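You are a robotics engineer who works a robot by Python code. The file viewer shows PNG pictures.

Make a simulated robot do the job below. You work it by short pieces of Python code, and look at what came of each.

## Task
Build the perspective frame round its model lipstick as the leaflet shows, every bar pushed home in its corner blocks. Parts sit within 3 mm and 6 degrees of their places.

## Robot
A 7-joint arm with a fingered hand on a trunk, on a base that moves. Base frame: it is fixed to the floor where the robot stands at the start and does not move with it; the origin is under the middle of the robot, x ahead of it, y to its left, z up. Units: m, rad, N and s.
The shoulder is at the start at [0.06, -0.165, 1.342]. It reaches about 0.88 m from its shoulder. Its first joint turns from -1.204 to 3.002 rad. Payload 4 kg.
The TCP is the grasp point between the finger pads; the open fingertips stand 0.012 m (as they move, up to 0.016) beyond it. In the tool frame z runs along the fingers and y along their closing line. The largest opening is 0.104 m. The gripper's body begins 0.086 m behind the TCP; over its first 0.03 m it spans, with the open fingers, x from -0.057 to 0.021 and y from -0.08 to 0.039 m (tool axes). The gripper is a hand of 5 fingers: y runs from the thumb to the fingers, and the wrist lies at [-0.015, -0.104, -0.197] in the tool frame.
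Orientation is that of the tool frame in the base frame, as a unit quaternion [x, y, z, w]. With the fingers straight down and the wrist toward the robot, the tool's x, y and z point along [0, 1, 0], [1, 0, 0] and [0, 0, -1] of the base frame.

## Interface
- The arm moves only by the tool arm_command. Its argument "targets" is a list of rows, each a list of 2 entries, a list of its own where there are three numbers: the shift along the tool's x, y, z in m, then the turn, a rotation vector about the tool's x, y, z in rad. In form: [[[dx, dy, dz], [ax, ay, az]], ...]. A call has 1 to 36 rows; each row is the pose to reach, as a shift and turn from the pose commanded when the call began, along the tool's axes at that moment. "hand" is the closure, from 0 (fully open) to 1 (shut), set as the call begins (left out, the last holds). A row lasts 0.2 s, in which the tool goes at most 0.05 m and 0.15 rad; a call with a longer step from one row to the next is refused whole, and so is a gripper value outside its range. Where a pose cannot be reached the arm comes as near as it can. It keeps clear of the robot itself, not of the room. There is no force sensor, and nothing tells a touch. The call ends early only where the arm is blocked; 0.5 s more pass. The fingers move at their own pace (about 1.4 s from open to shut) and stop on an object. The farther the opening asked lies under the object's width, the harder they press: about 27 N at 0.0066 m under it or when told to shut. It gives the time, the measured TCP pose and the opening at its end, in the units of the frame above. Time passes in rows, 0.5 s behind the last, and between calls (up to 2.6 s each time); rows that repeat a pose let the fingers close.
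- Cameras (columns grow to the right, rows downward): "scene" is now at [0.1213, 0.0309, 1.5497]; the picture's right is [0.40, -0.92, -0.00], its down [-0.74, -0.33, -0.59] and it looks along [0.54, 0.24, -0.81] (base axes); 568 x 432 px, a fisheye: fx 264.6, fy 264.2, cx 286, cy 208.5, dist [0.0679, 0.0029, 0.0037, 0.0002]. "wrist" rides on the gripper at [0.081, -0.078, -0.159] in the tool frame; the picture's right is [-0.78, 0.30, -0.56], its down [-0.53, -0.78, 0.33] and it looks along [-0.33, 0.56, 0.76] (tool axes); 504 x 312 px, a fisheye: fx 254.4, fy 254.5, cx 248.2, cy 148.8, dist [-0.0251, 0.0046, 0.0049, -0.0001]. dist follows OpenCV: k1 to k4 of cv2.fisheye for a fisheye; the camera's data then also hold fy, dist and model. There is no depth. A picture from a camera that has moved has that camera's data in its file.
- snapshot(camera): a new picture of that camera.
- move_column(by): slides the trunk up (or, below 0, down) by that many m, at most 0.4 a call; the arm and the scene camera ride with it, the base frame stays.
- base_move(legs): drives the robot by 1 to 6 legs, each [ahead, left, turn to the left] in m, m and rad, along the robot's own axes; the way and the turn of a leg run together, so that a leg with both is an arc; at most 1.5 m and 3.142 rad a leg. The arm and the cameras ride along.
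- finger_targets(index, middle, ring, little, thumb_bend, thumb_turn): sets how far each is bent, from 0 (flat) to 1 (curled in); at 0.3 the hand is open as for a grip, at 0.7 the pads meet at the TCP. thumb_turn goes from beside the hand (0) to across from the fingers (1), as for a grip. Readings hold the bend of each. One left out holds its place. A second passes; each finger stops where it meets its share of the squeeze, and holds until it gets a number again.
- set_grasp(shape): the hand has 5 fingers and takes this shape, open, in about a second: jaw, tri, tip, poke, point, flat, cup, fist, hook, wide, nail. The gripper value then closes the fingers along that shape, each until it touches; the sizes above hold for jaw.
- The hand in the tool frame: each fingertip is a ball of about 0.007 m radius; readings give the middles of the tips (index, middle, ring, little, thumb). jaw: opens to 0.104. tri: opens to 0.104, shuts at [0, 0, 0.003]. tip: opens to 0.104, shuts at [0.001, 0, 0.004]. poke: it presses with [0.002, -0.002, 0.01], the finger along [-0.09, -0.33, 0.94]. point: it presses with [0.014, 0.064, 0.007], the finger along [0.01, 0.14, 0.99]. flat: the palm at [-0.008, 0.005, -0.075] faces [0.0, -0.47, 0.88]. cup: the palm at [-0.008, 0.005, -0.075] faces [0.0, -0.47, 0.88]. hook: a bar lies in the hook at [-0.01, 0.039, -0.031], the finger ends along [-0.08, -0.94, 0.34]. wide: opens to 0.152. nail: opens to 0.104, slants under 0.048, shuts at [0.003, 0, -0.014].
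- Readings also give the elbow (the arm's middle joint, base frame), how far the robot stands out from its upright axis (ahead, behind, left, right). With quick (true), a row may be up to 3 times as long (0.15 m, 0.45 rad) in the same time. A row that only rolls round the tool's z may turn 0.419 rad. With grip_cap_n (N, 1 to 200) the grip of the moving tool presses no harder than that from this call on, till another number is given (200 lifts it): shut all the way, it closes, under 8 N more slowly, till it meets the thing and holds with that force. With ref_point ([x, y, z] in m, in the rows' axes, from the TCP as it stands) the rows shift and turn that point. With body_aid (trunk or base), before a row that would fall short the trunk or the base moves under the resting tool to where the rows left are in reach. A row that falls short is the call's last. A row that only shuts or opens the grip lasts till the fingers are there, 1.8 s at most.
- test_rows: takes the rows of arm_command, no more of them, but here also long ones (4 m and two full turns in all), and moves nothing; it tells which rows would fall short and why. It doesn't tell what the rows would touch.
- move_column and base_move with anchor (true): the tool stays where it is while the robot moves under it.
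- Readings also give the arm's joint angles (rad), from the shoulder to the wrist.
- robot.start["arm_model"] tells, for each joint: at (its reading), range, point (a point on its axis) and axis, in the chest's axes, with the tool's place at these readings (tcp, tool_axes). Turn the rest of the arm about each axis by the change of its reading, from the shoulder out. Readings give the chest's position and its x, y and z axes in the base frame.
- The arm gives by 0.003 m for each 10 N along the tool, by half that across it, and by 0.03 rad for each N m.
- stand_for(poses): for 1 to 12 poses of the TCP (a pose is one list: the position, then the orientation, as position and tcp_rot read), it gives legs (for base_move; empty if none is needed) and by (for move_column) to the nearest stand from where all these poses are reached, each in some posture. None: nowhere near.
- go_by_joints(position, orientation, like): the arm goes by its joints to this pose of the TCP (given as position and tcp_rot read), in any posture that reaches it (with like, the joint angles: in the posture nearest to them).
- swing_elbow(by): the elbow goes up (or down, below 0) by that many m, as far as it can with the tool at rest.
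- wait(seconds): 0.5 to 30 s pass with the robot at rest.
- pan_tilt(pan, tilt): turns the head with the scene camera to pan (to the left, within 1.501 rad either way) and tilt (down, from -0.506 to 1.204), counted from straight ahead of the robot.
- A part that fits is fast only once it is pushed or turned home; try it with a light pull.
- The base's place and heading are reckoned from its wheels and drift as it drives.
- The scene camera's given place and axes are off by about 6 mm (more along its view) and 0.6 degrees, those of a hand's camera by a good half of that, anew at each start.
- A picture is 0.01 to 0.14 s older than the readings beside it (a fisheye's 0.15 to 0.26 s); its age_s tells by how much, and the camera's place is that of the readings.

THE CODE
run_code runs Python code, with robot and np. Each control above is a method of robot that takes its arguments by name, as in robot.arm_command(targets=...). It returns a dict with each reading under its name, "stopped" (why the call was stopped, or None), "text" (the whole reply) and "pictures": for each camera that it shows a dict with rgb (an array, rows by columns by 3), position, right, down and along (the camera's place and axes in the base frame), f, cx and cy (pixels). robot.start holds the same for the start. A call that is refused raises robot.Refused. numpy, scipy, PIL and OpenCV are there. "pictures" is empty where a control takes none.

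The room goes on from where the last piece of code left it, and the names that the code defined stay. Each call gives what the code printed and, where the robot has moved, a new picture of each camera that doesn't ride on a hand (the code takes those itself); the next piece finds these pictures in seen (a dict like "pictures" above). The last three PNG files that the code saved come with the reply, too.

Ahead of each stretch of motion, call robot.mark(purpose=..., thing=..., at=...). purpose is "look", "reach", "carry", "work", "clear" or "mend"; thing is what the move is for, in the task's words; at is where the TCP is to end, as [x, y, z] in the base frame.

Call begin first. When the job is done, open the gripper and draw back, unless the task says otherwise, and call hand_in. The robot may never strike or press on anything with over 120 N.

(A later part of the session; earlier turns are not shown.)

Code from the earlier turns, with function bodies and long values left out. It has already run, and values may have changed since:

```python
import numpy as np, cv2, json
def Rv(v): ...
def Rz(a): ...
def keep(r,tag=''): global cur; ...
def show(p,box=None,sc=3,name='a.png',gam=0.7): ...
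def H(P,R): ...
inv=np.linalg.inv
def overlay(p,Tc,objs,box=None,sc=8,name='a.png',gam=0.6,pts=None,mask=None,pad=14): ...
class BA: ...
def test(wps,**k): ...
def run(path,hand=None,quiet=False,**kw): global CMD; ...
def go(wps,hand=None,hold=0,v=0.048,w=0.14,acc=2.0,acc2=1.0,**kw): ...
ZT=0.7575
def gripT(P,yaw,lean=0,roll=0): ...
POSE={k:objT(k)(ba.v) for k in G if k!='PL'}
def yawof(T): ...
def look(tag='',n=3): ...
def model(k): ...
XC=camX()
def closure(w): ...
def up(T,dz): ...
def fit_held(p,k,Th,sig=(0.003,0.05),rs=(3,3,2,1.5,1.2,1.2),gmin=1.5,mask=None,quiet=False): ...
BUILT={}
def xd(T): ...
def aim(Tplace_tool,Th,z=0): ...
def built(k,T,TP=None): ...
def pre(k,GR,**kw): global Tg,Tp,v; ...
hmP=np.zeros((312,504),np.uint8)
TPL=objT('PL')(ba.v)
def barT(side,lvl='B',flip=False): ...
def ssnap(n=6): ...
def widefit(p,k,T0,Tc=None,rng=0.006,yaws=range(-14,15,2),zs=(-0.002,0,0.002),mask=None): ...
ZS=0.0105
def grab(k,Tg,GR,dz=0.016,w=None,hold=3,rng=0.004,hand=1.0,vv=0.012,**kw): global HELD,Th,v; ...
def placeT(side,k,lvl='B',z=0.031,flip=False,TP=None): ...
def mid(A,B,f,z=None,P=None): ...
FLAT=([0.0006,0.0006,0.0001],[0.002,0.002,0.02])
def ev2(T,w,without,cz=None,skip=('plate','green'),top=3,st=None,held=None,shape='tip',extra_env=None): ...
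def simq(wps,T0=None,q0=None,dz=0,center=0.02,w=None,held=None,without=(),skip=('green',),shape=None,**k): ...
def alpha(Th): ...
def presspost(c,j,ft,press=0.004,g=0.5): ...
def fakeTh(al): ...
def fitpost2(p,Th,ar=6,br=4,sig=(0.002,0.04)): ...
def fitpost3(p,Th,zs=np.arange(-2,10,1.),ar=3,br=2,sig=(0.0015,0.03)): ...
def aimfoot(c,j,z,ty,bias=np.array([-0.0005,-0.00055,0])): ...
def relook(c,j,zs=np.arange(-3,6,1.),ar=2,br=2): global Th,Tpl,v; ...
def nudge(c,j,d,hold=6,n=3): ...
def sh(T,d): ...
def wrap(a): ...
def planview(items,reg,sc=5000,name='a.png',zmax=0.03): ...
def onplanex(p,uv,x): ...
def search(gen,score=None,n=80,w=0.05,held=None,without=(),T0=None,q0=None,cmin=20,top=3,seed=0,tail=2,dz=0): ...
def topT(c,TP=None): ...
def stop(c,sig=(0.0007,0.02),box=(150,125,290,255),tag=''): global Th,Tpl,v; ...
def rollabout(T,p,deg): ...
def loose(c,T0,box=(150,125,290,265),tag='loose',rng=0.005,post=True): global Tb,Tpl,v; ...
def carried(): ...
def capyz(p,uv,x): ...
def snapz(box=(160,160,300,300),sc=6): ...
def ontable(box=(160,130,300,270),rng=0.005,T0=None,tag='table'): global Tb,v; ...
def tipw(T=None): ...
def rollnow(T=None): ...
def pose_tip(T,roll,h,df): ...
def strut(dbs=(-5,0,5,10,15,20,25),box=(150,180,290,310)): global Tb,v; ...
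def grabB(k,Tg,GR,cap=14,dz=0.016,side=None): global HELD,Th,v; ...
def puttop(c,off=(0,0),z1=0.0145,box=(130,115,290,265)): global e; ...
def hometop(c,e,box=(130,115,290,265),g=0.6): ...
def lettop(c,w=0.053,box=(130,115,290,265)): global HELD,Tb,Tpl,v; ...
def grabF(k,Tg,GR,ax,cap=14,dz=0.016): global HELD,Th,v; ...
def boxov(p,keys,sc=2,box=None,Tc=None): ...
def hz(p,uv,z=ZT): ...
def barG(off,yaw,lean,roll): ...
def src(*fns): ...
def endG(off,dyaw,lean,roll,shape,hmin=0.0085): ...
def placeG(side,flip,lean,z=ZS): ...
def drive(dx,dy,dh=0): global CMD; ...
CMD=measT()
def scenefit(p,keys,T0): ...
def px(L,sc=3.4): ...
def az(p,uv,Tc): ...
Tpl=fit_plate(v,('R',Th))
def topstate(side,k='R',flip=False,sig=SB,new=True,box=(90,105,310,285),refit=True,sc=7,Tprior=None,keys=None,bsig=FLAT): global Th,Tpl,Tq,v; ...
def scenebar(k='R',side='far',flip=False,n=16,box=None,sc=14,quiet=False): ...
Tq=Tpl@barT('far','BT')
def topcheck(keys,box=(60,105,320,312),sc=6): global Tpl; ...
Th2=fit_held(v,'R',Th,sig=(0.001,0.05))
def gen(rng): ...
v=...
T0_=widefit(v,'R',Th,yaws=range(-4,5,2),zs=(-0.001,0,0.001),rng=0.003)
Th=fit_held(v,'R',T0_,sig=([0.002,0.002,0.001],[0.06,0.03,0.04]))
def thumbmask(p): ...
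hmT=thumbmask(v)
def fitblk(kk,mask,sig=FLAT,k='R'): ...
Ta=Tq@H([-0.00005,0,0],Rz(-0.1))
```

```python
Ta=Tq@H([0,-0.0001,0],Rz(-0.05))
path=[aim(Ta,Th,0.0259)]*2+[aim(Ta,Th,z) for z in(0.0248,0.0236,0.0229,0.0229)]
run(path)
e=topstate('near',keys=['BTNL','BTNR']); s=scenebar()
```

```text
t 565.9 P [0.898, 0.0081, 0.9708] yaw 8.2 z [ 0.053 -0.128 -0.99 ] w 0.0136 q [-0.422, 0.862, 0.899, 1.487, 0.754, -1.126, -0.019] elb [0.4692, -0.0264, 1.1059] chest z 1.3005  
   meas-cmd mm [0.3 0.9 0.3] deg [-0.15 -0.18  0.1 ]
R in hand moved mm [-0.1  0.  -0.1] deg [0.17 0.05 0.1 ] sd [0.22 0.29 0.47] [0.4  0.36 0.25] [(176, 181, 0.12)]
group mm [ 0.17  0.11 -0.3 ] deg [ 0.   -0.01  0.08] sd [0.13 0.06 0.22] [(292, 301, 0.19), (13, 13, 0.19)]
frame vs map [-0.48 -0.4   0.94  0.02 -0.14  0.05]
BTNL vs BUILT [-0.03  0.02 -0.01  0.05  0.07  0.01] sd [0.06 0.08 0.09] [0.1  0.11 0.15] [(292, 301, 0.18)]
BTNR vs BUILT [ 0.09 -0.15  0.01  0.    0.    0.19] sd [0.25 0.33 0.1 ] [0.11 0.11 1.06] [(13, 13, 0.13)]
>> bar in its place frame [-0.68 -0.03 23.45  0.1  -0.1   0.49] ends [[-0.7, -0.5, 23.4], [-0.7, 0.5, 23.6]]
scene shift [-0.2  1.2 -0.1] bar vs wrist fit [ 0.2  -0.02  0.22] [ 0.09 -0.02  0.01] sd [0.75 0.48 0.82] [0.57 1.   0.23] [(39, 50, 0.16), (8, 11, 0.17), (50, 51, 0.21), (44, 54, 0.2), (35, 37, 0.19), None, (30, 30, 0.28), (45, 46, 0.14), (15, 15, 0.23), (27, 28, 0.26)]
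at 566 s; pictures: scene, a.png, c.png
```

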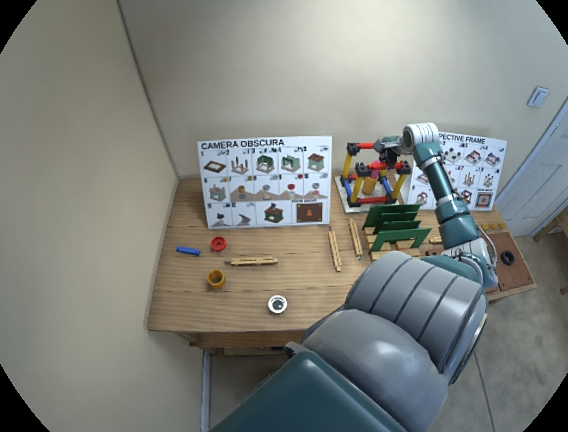

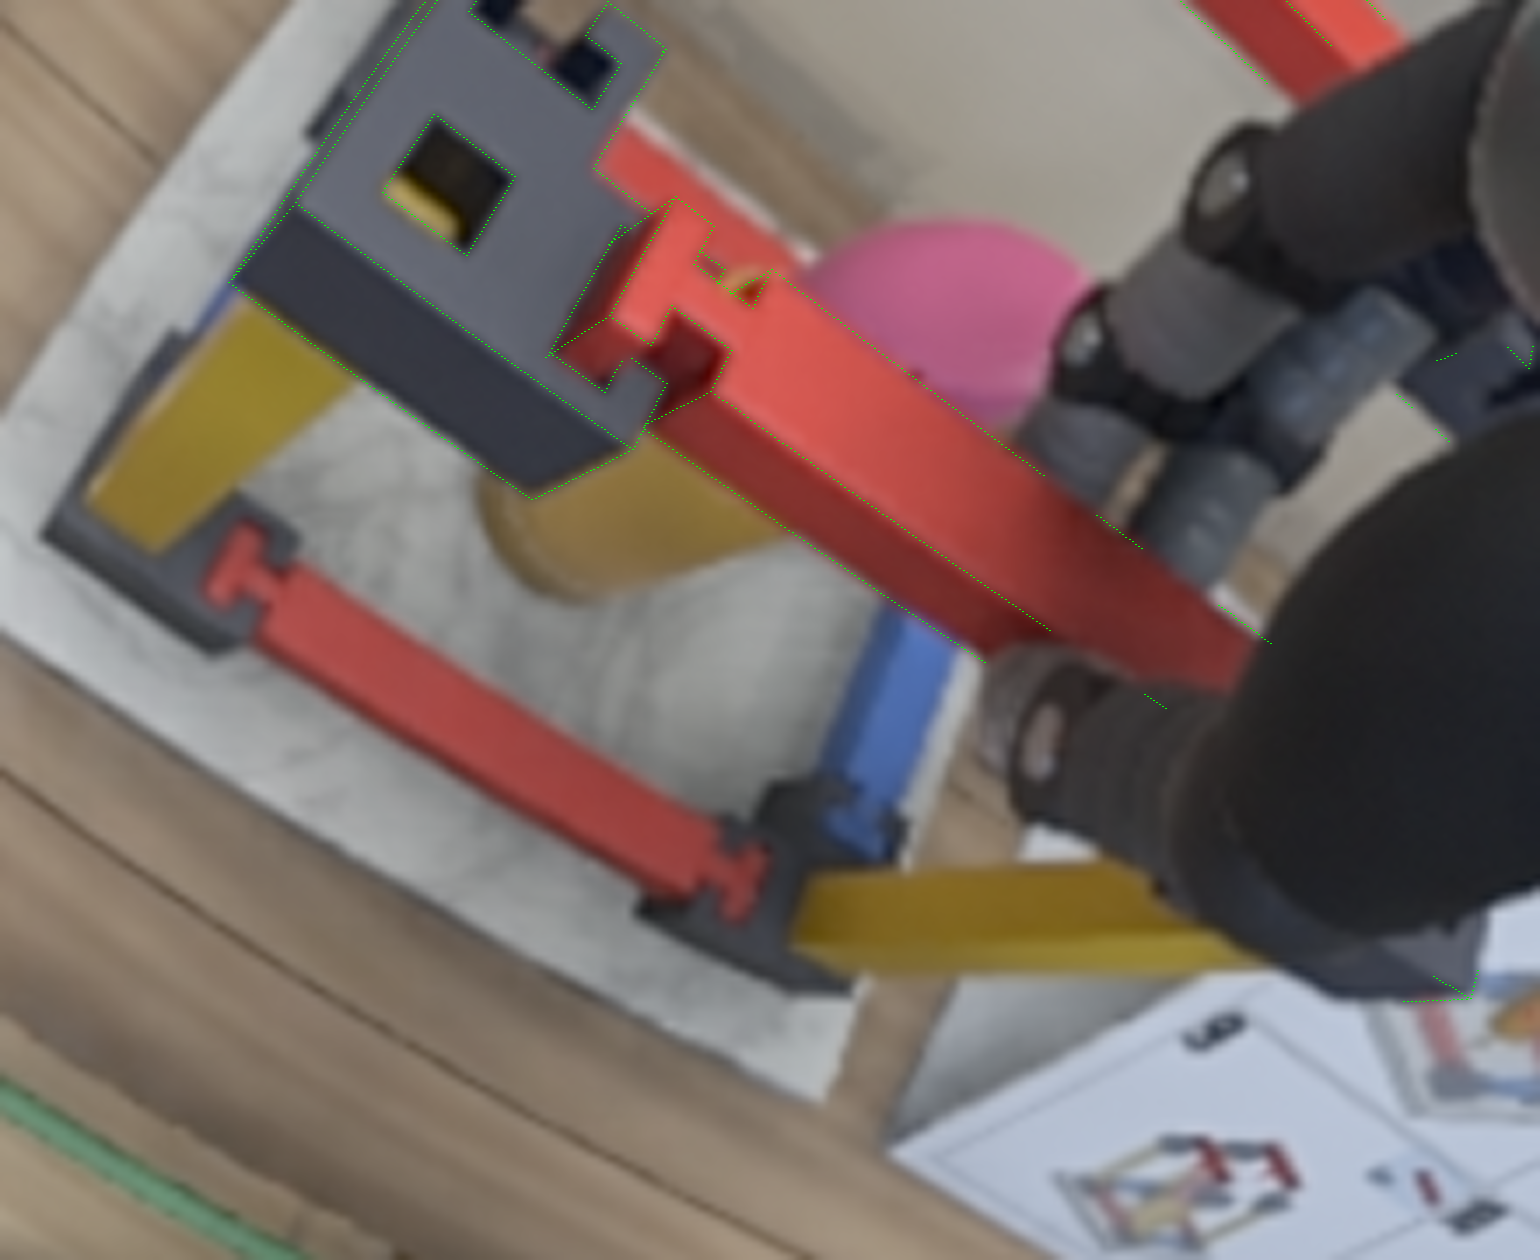

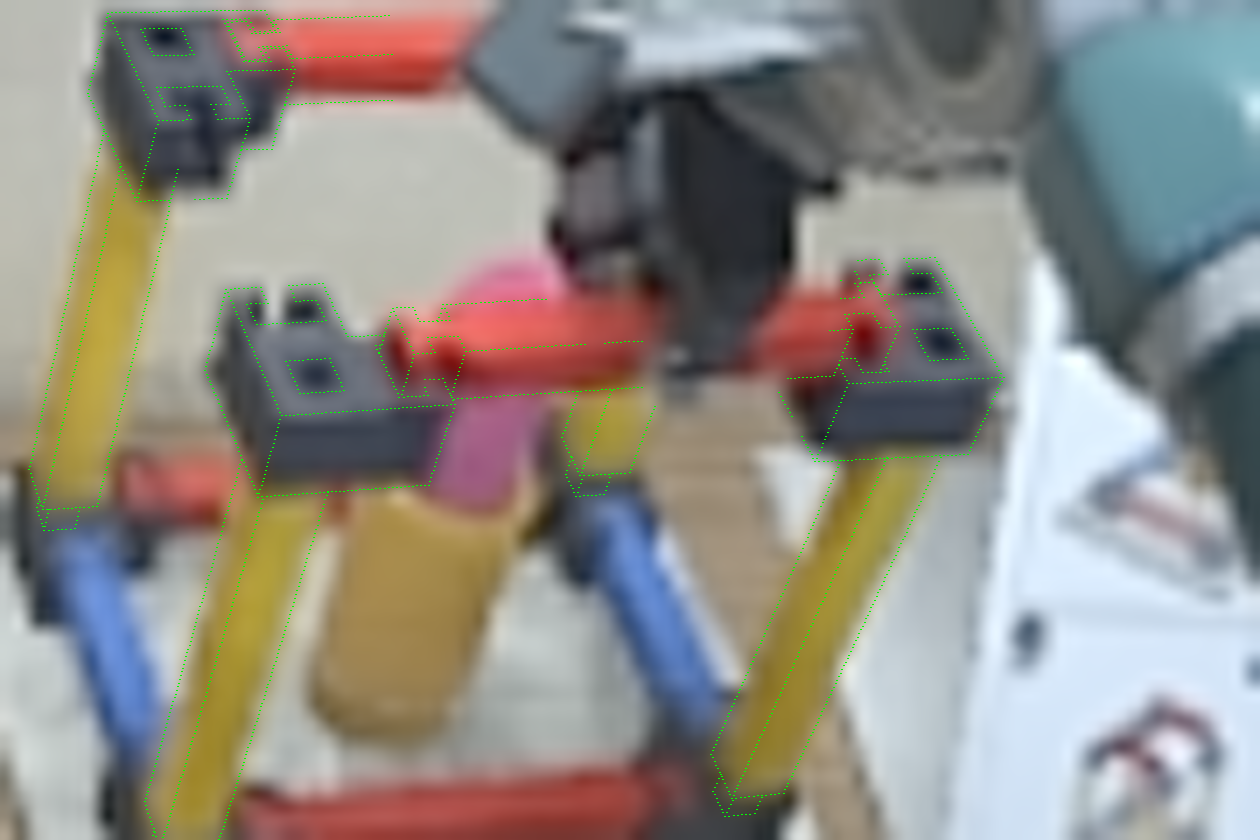

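```python
robot.mark(purpose='work',thing='red bar',at=[0.898,0.008,0.957])
Ta=Tq@H([0.6*e[0]/1000,-0.0003,0],Rz(0.5*e[5]))
go([(aim(Ta,Th,0.017),0.004),(aim(Ta,Th,ZS-0.001),0.003)],w=0.02,acc=1,acc2=0.5,hold=1)
e=topstate('near',keys=['BTNL','BTNR']); s=scenebar()
```

```text
t 567.6 P [0.898, 0.0077, 0.9566] yaw 7.8 z [ 0.051 -0.127 -0.991] w 0.0137 q [-0.41, 0.848, 0.876, 1.468, 0.74, -1.098, -0.016] elb [0.4668, -0.0243, 1.098] chest z 1.3006  
   meas-cmd mm [0.6 0.8 0.1] deg [-0.14 -0.22 -0.07]
R in hand moved mm [ 0.5 -0.   0.1] deg [-0.21  0.13 -0.25] sd [0.24 0.29 0.46] [0.41 0.4  0.28] [(161, 180, 0.12)]
group mm [ 0.38 -0.14 -0.47] deg [-0.01 -0.    0.07] sd [0.12 0.06 0.19] [(310, 341, 0.32), (23, 24, 0.21)]
frame vs map [-0.8  -1.04  0.69  0.11  0.09  0.05]
BTNL vs BUILT [-0.22 -0.01 -0.    0.03  0.1  -1.07] sd [0.06 0.08 0.09] [0.1  0.11 0.16] [(314, 341, 0.28)]
BTNR vs BUILT [ 0.16 -0.12  0.01 -0.    0.    0.5 ] sd [0.21 0.3  0.1 ] [0.11 0.11 1.02] [(24, 24, 0.21)]
>> bar in its place frame [-0.48 -0.58  9.69  0.03  0.05 -0.25] ends [[-0.5, -0.3, 9.7], [-0.5, -0.8, 9.6]]
scene shift [ 1.   1.9 -1.2] bar vs wrist fit [-0.18  0.06  0.55] [ 0.07 -0.59 -0.  ] sd [0.7  0.47 0.75] [0.57 0.89 0.23] [(40, 50, 0.13), (3, 4, 0.16), (46, 51, 0.16), (49, 54, 0.12), (35, 37, 0.16), None, (29, 29, 0.23), (46, 47, 0.16), (15, 15, 0.28), (25, 26, 0.15)]
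at 568 s; pictures: scene, a.png, c.png
```

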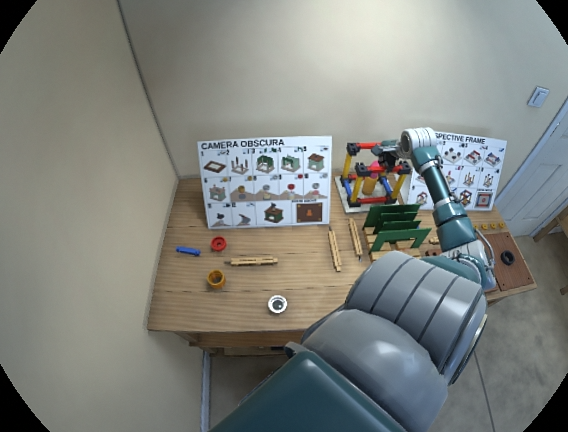

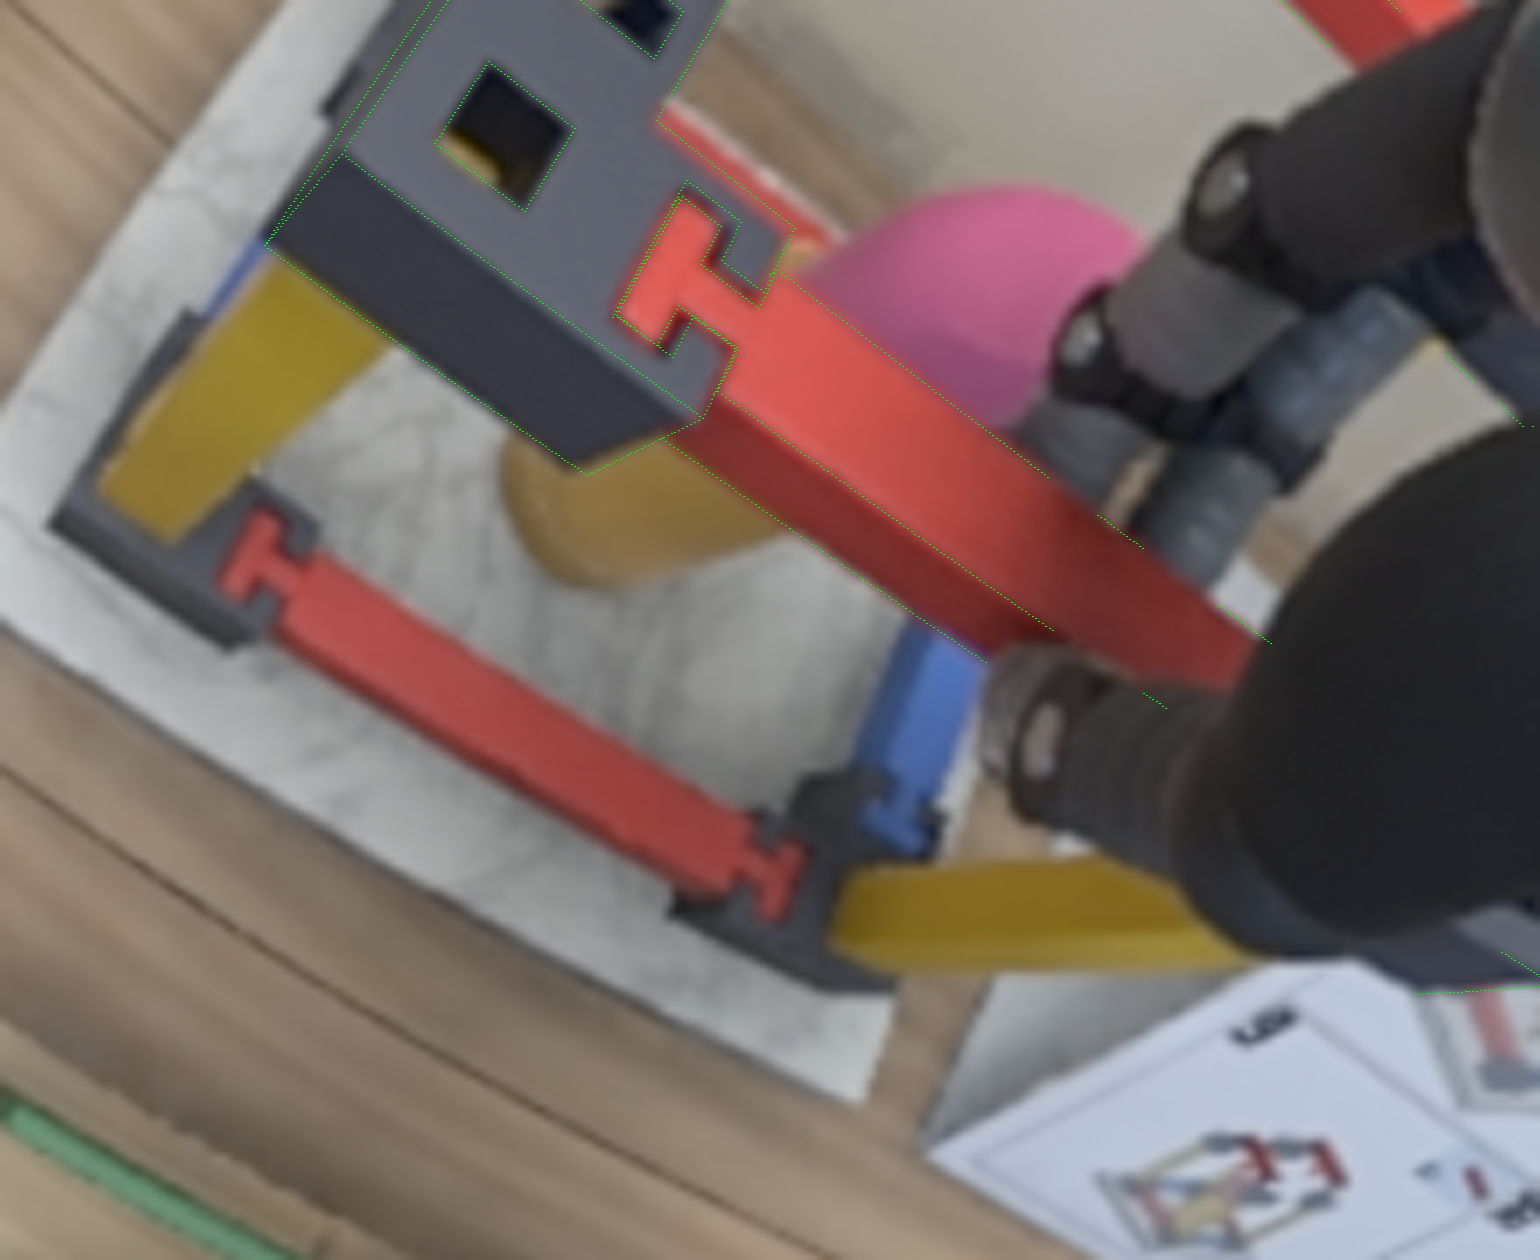

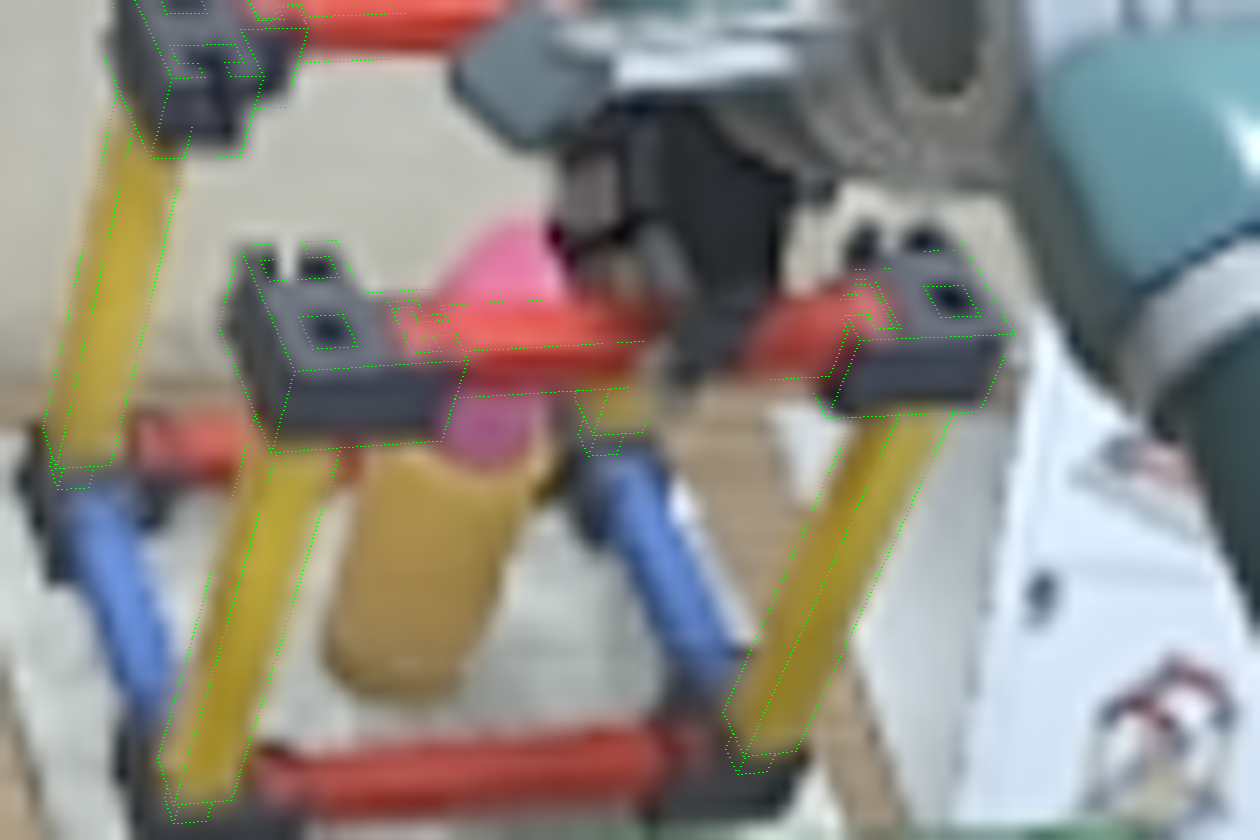

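```python
robot.mark(purpose='clear',thing='red bar',at=[0.898,0.008,0.975])
run([up(CMD,0.0008),up(CMD,0.003),up(CMD,0.010),up(CMD,0.018),up(CMD,0.018)],hand=closure(0.030))
HELD=None
v=look('after top near',n=8); built('RTnear',barT('near','BT')@H([0,0,ZS],np.eye(3)))
out=topcheck(['BTFL','BTFR','RTfar','BTNL','BTNR','RTnear'],box=(70,25,330,270),sc=5.5)
s=ssnap(12); show(s,box=(325,115,435,225),sc=10,name='c.png')
```

```text
t 569.6 P [0.8985, 0.0088, 0.9752] yaw 7.8 z [ 0.051 -0.127 -0.991] w 0.0325 q [-0.435, 0.874, 0.902, 1.492, 0.759, -1.131, 0.002] elb [0.4686, -0.031, 1.1055] chest z 1.3001  
   meas-cmd mm [1.1 1.9 0.7] deg [-0.14 -0.22 -0.07]
frame vs map [-0.6   0.74  4.33  0.18 -0.03  0.11]
BTFL vs BUILT [-1.82 -0.03 -0.79 -0.12  0.08 -0.1 ] sd [0.52 0.13 0.4 ] [0.27 0.28 0.23] [(200, 207, 0.16)]
BTFR vs BUILT [ 0.38 -1.03  0.25 -0.07 -0.    0.19] sd [0.97 0.76 0.78] [0.76 0.96 1.13] [(24, 26, 0.13)]
RTfar vs BUILT [-0.14  1.09 -0.48  0.58 -0.11 -0.08] sd [0.41 0.87 0.68] [0.63 0.7  0.89] [(143, 143, 0.13)]
BTNL vs BUILT [-0.66  0.25 -0.15  0.13  2.05 -0.59] sd [0.12 0.18 0.28] [0.22 0.3  0.16] [(295, 320, 0.15)]
BTNR vs BUILT [ 0.43  0.06  0.06 -0.    0.16 -0.1 ] sd [0.64 0.97 0.78] [1.13 1.05 1.65] [(9, 9, 0.04)]
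RTnear vs BUILT [-0.22 -0.51 -0.27  0.26 -0.21 -0.33] sd [0.4  0.37 0.67] [0.51 0.77 0.43] [(189, 194, 0.1)]
at 570 s; pictures: scene, a.png, c.png
```

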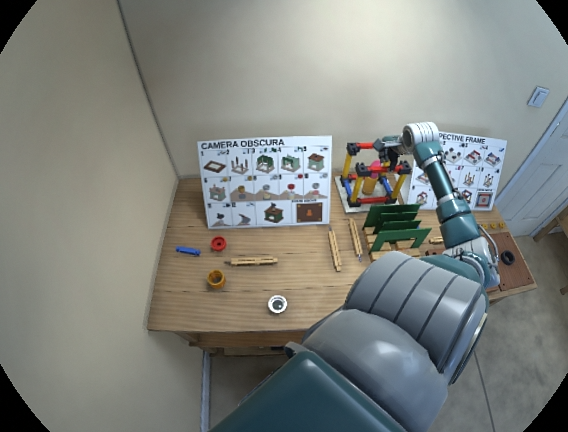

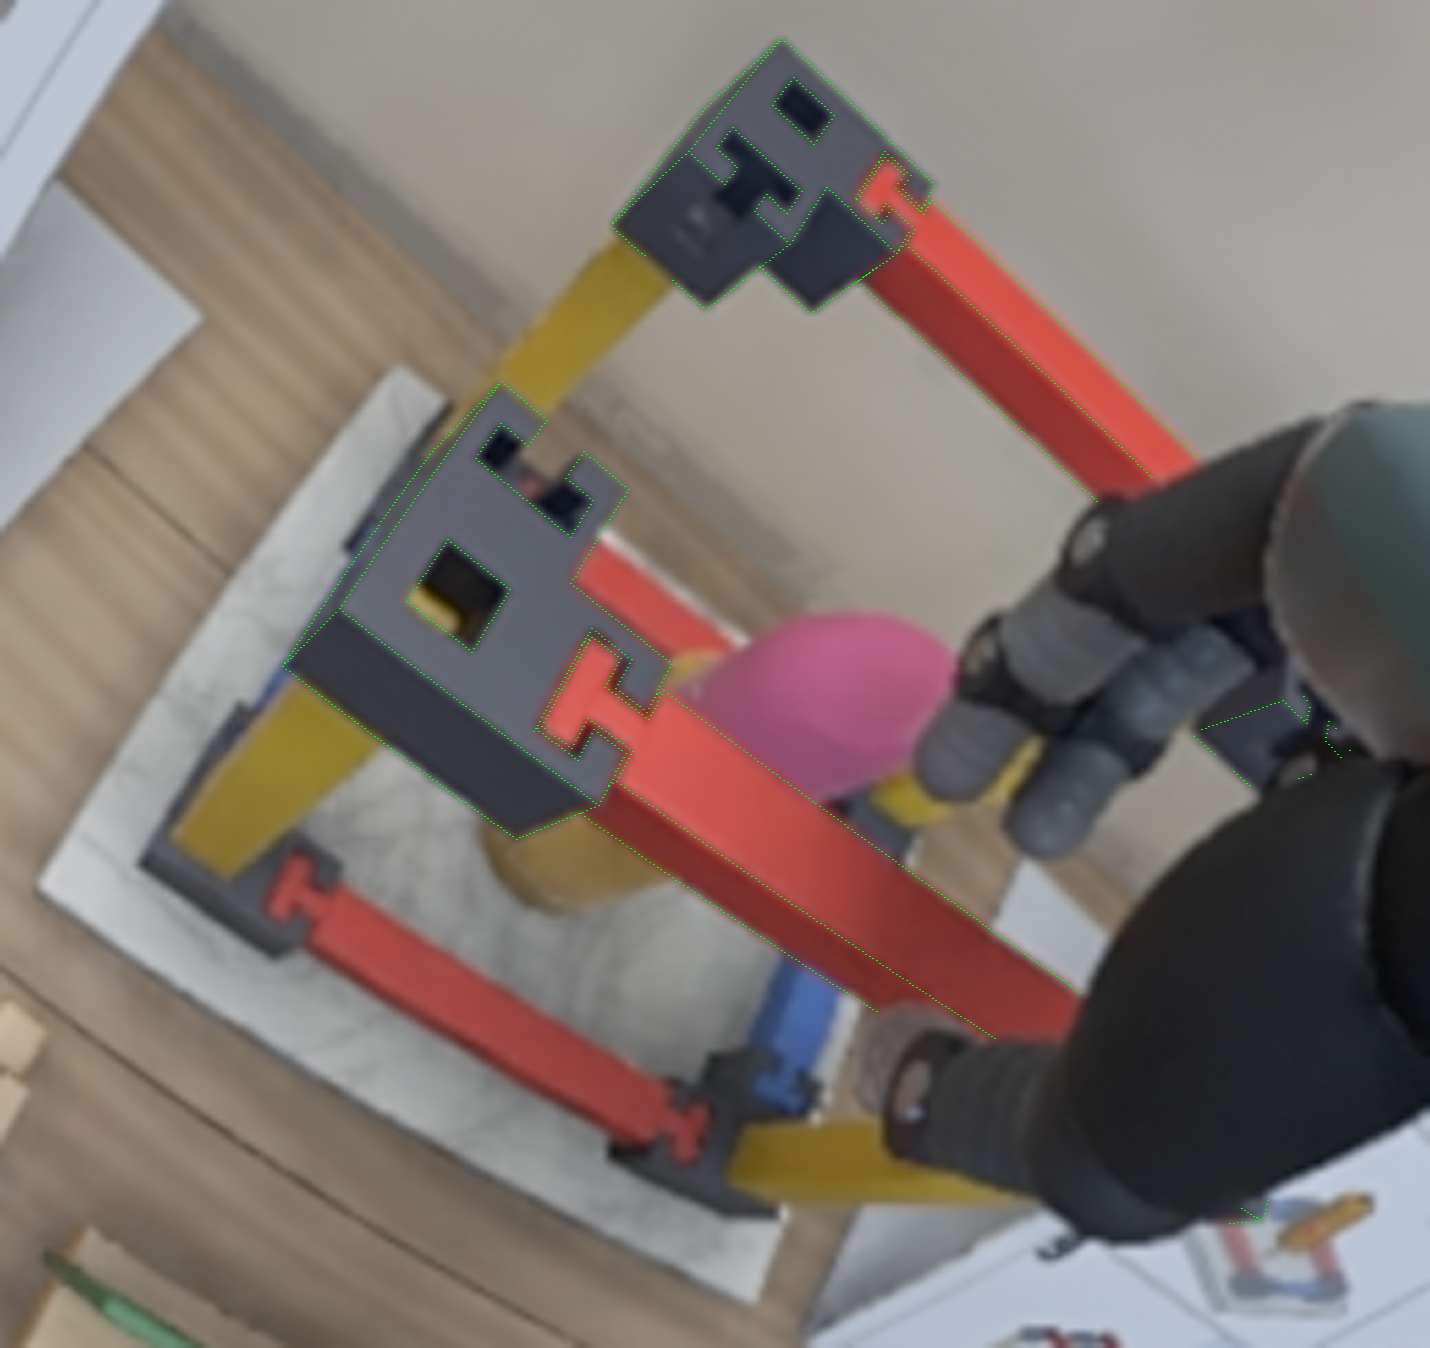

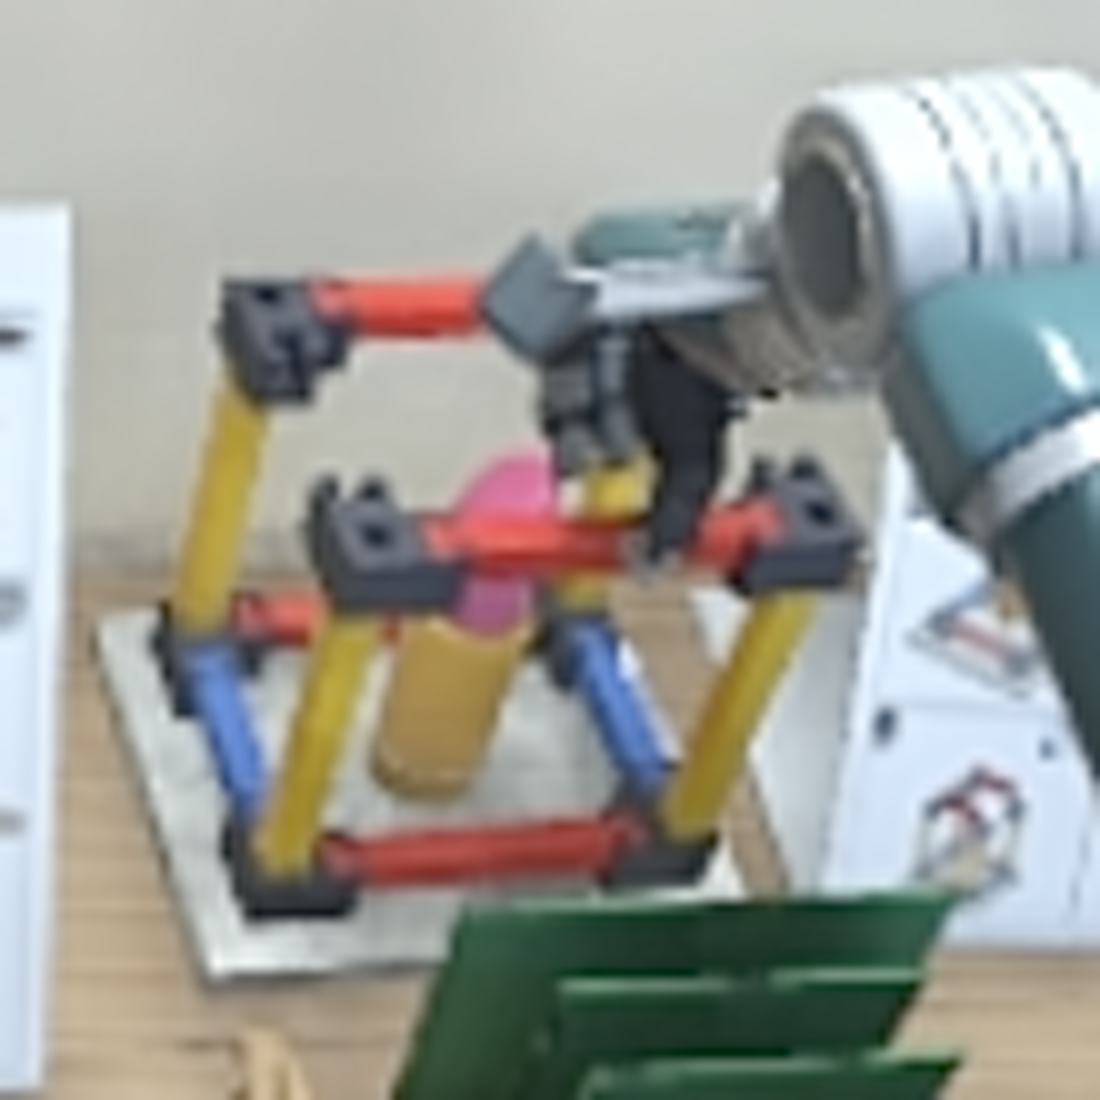

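```python
for kk in ('BTNL','RTnear'): built(kk,out[kk])
POSE['U1']=H([0.6915,0.648,ZT],Rz(-97.2))
for lean,dyaw,off in[(-10,0,0),(-10,4,0.002),(-8,4,0.002),(-6,6,0.002)]:
    G=gripT([off,0,0.0135],90+dyaw,lean,-2.6); T_=POSE['U1']@G
    print(lean,dyaw,off,ev2(T_,0.028,('U1',),shape='tri',skip=('table',),top=3))
    G=gripT([off,0,0.0135],90,lean,-2.6); T_=TPL@barT('right','BT')@H([0,0,ZS],np.eye(3))@G
    print('   right',ev2(T_,0.028,(),shape='tri',skip=('table',),top=5))
print(xd(barT('right','BT')),xd(barT('left','BT')))
```

```text
-10 0 0 ('yaw -7 err 0/0 marg 0.61', [0.6, 0.2, -0.8, 1.1, -0.2, -1.3, 1.7], [(5, 'left', 'camera'), (22, 'redcup', 'curled'), (59, 'CO', 'finger')])
   right ('yaw -82 err 0/0 marg 0.66', [0.5, 0.8, 0.8, 0.9, -0.5, -1.4, 1.2], [(5, 'BTNRa', 'curled'), (5, 'BTNRb', 'curled'), (16, 'BTFRb', 'tip'), (17, 'RTneara', 'curled'), (21, 'YNRb', 'curled')])
-10 4 0.002 ('yaw -3 err 0/0 marg 0.52', [0.4, 0.1, -0.6, 1.2, -0.3, -1.2, 1.5], [(13, 'left', 'camera'), (20, 'redcup', 'curled'), (59, 'CO', 'finger')])
   right ('yaw -82 err 0/0 marg 0.65', [0.5, 0.8, 0.8, 0.9, -0.5, -1.4, 1.2], [(5, 'BTNRa', 'curled'), (5, 'BTNRb', 'curled'), (17, 'RTneara', 'curled'), (18, 'BTFRb', 'tip'), (21, 'YNRb', 'curled')])
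-8 4 0.002 ('yaw -3 err 0/0 marg 0.52', [0.5, 0.1, -0.6, 1.1, -0.3, -1.2, 1.5], [(7, 'left', 'camera'), (21, 'redcup', 'curled'), (60, 'CO', 'finger')])
   right ('yaw -82 err 0/0 marg 0.57', [0.3, 1.1, 0.2, 0.8, 0.2, -1.4, 1.6], [(7, 'BTNRa', 'curled'), (7, 'BTNRb', 'curled'), (18, 'BTFRb', 'tip'), (18, 'RTneara', 'curled'), (22, 'YNRb', 'curled')])
-6 6 0.002 ('yaw -1 err 0/0 marg 0.64', [0.6, 0.2, -0.9, 1.1, -0.1, -1.3, 1.7], [(4, 'left', 'camera'), (22, 'redcup', 'curled'), (61, 'CO', 'finger')])
   right ('yaw -82 err 0/0 marg 0.57', [0.3, 1.1, 0.1, 0.8, 0.2, -1.4, 1.6], [(8, 'BTNRa', 'curled'), (8, 'BTNRb', 'curled'), (18, 'BTFRb', 'tip'), (20, 'RTneara', 'curled'), (24, 'YNRb', 'curled')])
[  0.77 -80.62 155.3    0.47   0.55 179.9 ] [  0.93  80.   155.31   0.18  -3.25 179.53]
at 570 s; pictures: none, as the robot has not moved
```

```python
GR=gripT([0.002,0,0.0135],94,-10,-2.6); Tg=POSE['U1']@GR; Tend=H(Tg[:3,3]+[0,-0.003,0.024],Tg[:3,:3]); T0_=CMD.copy()
def gen(rng):
    W1=H(T0_[:3,3]+[-0.006,0.004,0.025],T0_[:3,:3])
    W2=mid(T0_,Tend,rng.uniform(0.1,0.5),P=[rng.uniform(0.76,0.82),rng.uniform(0.1,0.25),rng.uniform(0.98,1.01)])
    W3=H(Tend[:3,3]+[0,-0.03,0.045],Tend[:3,:3])
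    return [(W1,0.025),W2,W3,(Tend,0.03)]
good=search(gen,n=30,w=0.03,cmin=20,tail=3,top=1)
wp=good[0]
if test(wp):
    robot.mark(purpose='reach',thing='blue bar',at=Tg[:3,3].round(3).tolist())
    go(wp,hand=closure(0.028),hold=1)
    Tg=pre('U1',GR,sz=0.0006,rng=0.006)
```

```text
score 0.15 rows 20 marg 0.47 step 0.14 clear [12, 19, 27, 30, 33, 51, 59, 65, 68, 70, 72, 74, 76, 78, 79, 62, 44, 26, 16, 14] q [ 0.4   0.07 -0.46  1.27 -0.4  -1.26  1.41] [([0.891, 0.011, 1.0], 7), ([0.82, 0.242, 0.994], 3), ([0.691, 0.613, 0.84], -3), ([0.691, 0.643, 0.795], -3)]
20 rows: ok
t 574.0 P [0.692, 0.6432, 0.7917] yaw -3.7 z [ 0.053  0.165 -0.985] w 0.0279 q [0.44, 0.164, -0.6, 1.271, -0.293, -1.29, 1.504] elb [0.4767, 0.2973, 1.0015] chest z 1.2999  
   meas-cmd mm [ 0.8  0.2 -3.6] deg [-0.35  0.13 -0.07]
U1 moved [-0.9 -0.2  0.4  0.  -0.  -0.2] sd [0.25 0.12 0.47] [(145, 147, 0.26)]
to go [ -1.    2.8 -19.6   0.3  -0.2  -0.2]
at 574 s; pictures: scene, a.png, b.png
```

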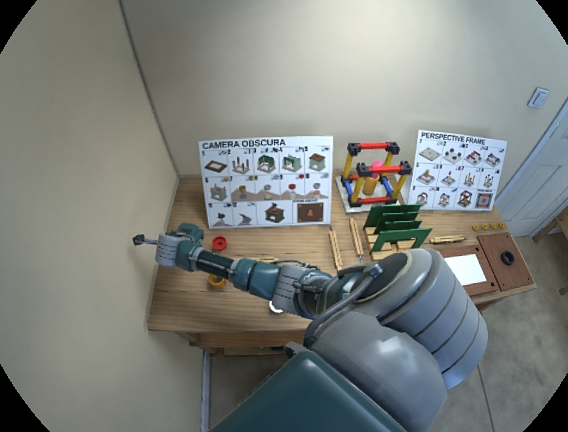

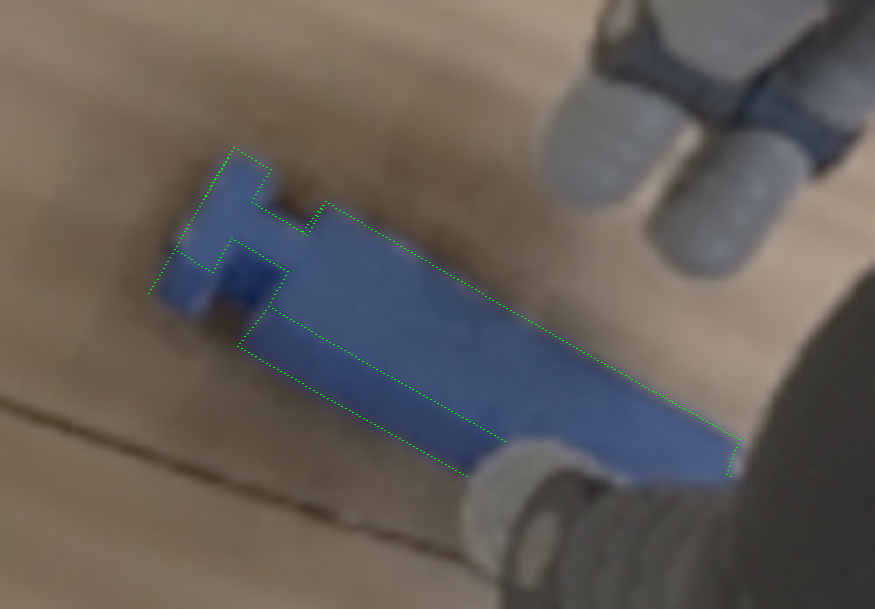

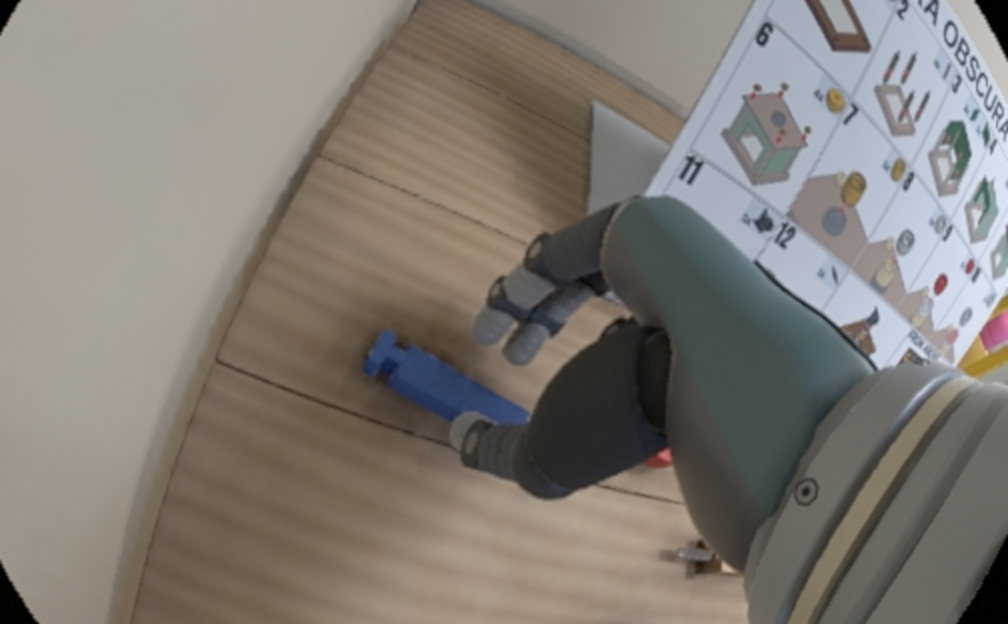

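```python
Tg=up(Tg,-0.001)
Th=grab('U1',Tg,GR,dz=0.014,hand=closure(0.011),rng=0.004)
Th2=fit_held(v,'U',Th,sig=(0.001,0.05)); Th=Th2
Tend=placeT('right','U','BT',z=0.038); print(Tend[:3,3],yawof(Tend))
T0_=CMD.copy()
def gen(rng):
    W1=H(T0_[:3,3]+[0,-0.006,0.04],T0_[:3,:3])
    W2=mid(T0_,Tend,rng.uniform(0.05,0.35),P=[rng.uniform(0.69,0.76),rng.uniform(0.4,0.55),rng.uniform(0.87,0.96)])
    W3=mid(T0_,Tend,rng.uniform(0.5,1.0),P=[rng.uniform(0.8,0.88),rng.uniform(0.02,0.18),rng.uniform(1.0,1.02)])
    W4=H(Tend[:3,3]+[-0.014,0.016,0.022],Tend[:3,:3])
    return [(W1,0.03),W2,W3,W4,(Tend,0.02)]
good=search(gen,n=60,w=0.013,held=('U1',Th),cmin=20,tail=3)
```

```text
5 rows: ok
t 575.0 P [0.6899, 0.6464, 0.7728] yaw -3.6 z [ 0.059  0.176 -0.983] w 0.0279 q [0.438, 0.147, -0.606, 1.203, -0.321, -1.227, 1.541] elb [0.4707, 0.3006, 1.0004] chest z 1.3  
   meas-cmd mm [-0.4  0.6 -1.8] deg [ 0.01 -0.04  0.26]
t 577.1 P [0.6899, 0.6456, 0.7733] yaw -3.6 z [ 0.06   0.174 -0.983] w 0.0119 q [0.436, 0.148, -0.606, 1.204, -0.321, -1.227, 1.543] elb [0.4724, 0.3007, 0.9986] chest z 1.2999  
   meas-cmd mm [-0.4 -0.2 -1.3] deg [-0.07 -0.12  0.25]
[[0.0089, 0.0126, 0.0044], [-0.0091, 0.0134, 0.0029], [-0.0257, -0.0059, -0.0639], [-0.0362, -0.0071, -0.0689], [0.0003, -0.0139, 0.0029]]
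U1 moved [ 0.2 -1.1  0.2 -0.   0.   2.6] sd [0.44 0.16 0.74] [(128, 142, 0.47)]
grip vs plan [-1.03  0.37 -0.41  0.46  0.12 -2.52]
U in hand moved mm [ 0.4 -0.1  0.2] deg [ 0.23 -2.47 -1.4 ] sd [0.23 0.52 0.79] [1.34 0.93 0.54] [(128, 142, 0.42)]
[ 0.9691 -0.0618  0.9823] -80.2738473069099
score 0.03 rows 23 marg 0.41 step 0.19 clear [14, 17, 31, 36, 45, 56, 60, 57, 55, 54, 54, 53, 49, 42, 28, 33, 40, 40, 36, 29, 20, 14, 12] q [ 0.09  1.1   0.35  0.98  0.25 -1.42  1.6 ] [([0.69, 0.64, 0.815], -3), ([0.756, 0.414, 0.87], -12), ([0.879, 0.062, 1.017], -54), ([0.955, -0.046, 1.004], -80), ([0.969, -0.062, 0.982], -80)]
score -0.02 rows 25 marg 0.38 step 0.16 clear [14, 17, 32, 43, 59, 76, 82, 84, 83, 81, 78, 76, 72, 52, 39, 27, 31, 34, 35, 34, 33, 28, 20, 14, 12] q [ 0.09  1.1   0.35  0.98  0.25 -1.42  1.6 ] [([0.69, 0.64, 0.815], -3), ([0.742, 0.427, 0.905], -19), ([0.858, 0.034, 1.008], -44), ([0.955, -0.046, 1.004], -80), ([0.969, -0.062, 0.982], -80)]
score -0.06 rows 23 marg 0.32 step 0.19 clear [14, 17, 32, 46, 63, 82, 86, 89, 88, 85, 81, 75, 68, 62, 49, 44, 44, 40, 36, 29, 20, 14, 12] q [ 0.14  1.04  0.43  0.98  0.14 -1.43  1.53] [([0.69, 0.64, 0.815], -3), ([0.745, 0.414, 0.922], -19), ([0.865, 0.098, 1.02], -49), ([0.955, -0.046, 1.004], -80), ([0.969, -0.062, 0.982], -80)]
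at 577 s; pictures: scene, a.png
```

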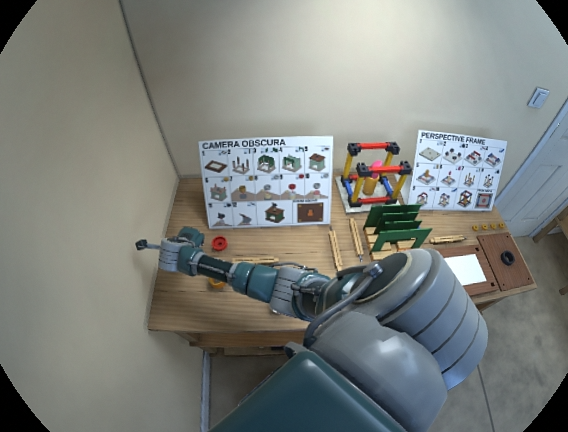

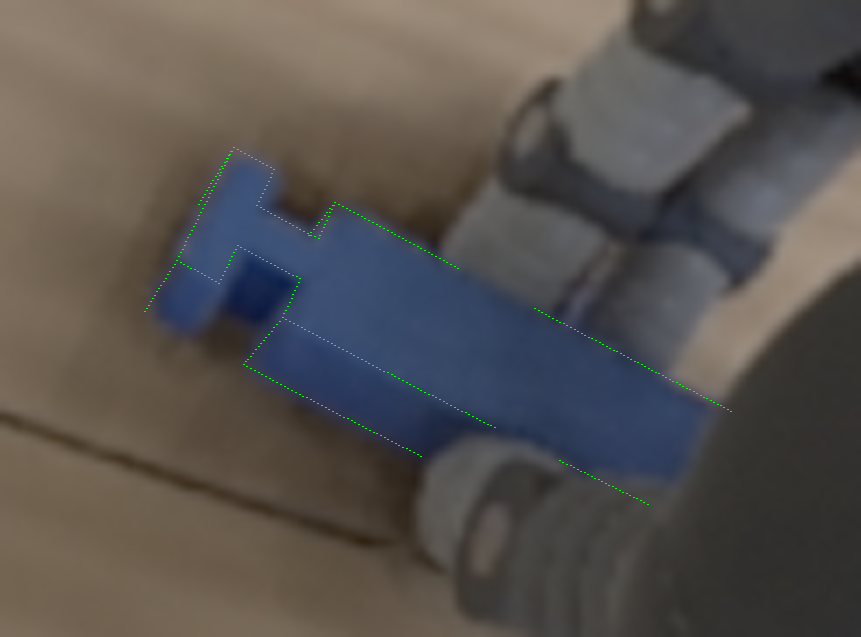

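```python
Th=inv(v['T'])@v['seen']['U1']; ThT=Th.copy()
Tend=placeT('right','U','BT',z=0.038); print(Tend[:3,3],yawof(Tend))
wp=[good[0][0],mid(T0_,Tend,0.15,P=[0.75,0.42,0.90]),mid(T0_,Tend,0.66,P=[0.87,0.07,1.018]),H(Tend[:3,3]+[-0.014,0.016,0.022],Tend[:3,:3]),(Tend,0.02)]
Q,E,M,C=simq(wp,center=0,w=0.013,held=('U1',Th),skip=('green','table')); print(C,M.min(),Q[-1].round(2))
if test(wp) and C[3:-3].min()>20:
    robot.mark(purpose='carry',thing='blue bar',at=Tend[:3,3].round(3).tolist())
    go(wp,hold=1)
    v=look('bar right top',n=8); show(v,name='b.png',sc=3)
```

```text
[ 0.9692 -0.0616  0.9826] -81.56219629358554
[14 17 32 41 57 74 75 75 73 71 69 66 61 55 40 38 42 40 36 29 20 14 12] 0.3324644481456456 [ 0.21  1.08  0.33  0.92  0.17 -1.46  1.55]
23 rows: ok
t 583.1 P [0.9703, -0.0599, 0.9825] yaw -81.4 z [ 0.176 -0.028 -0.984] w 0.0137 q [0.204, 1.059, 0.36, 0.951, 0.131, -1.475, 1.538] elb [0.5812, 0.0405, 1.1461] chest z 1.3001  
   meas-cmd mm [ 1.1  1.7 -0.1] deg [-0.23 -0.11  0.16]
at 583 s; pictures: scene, b.png
```

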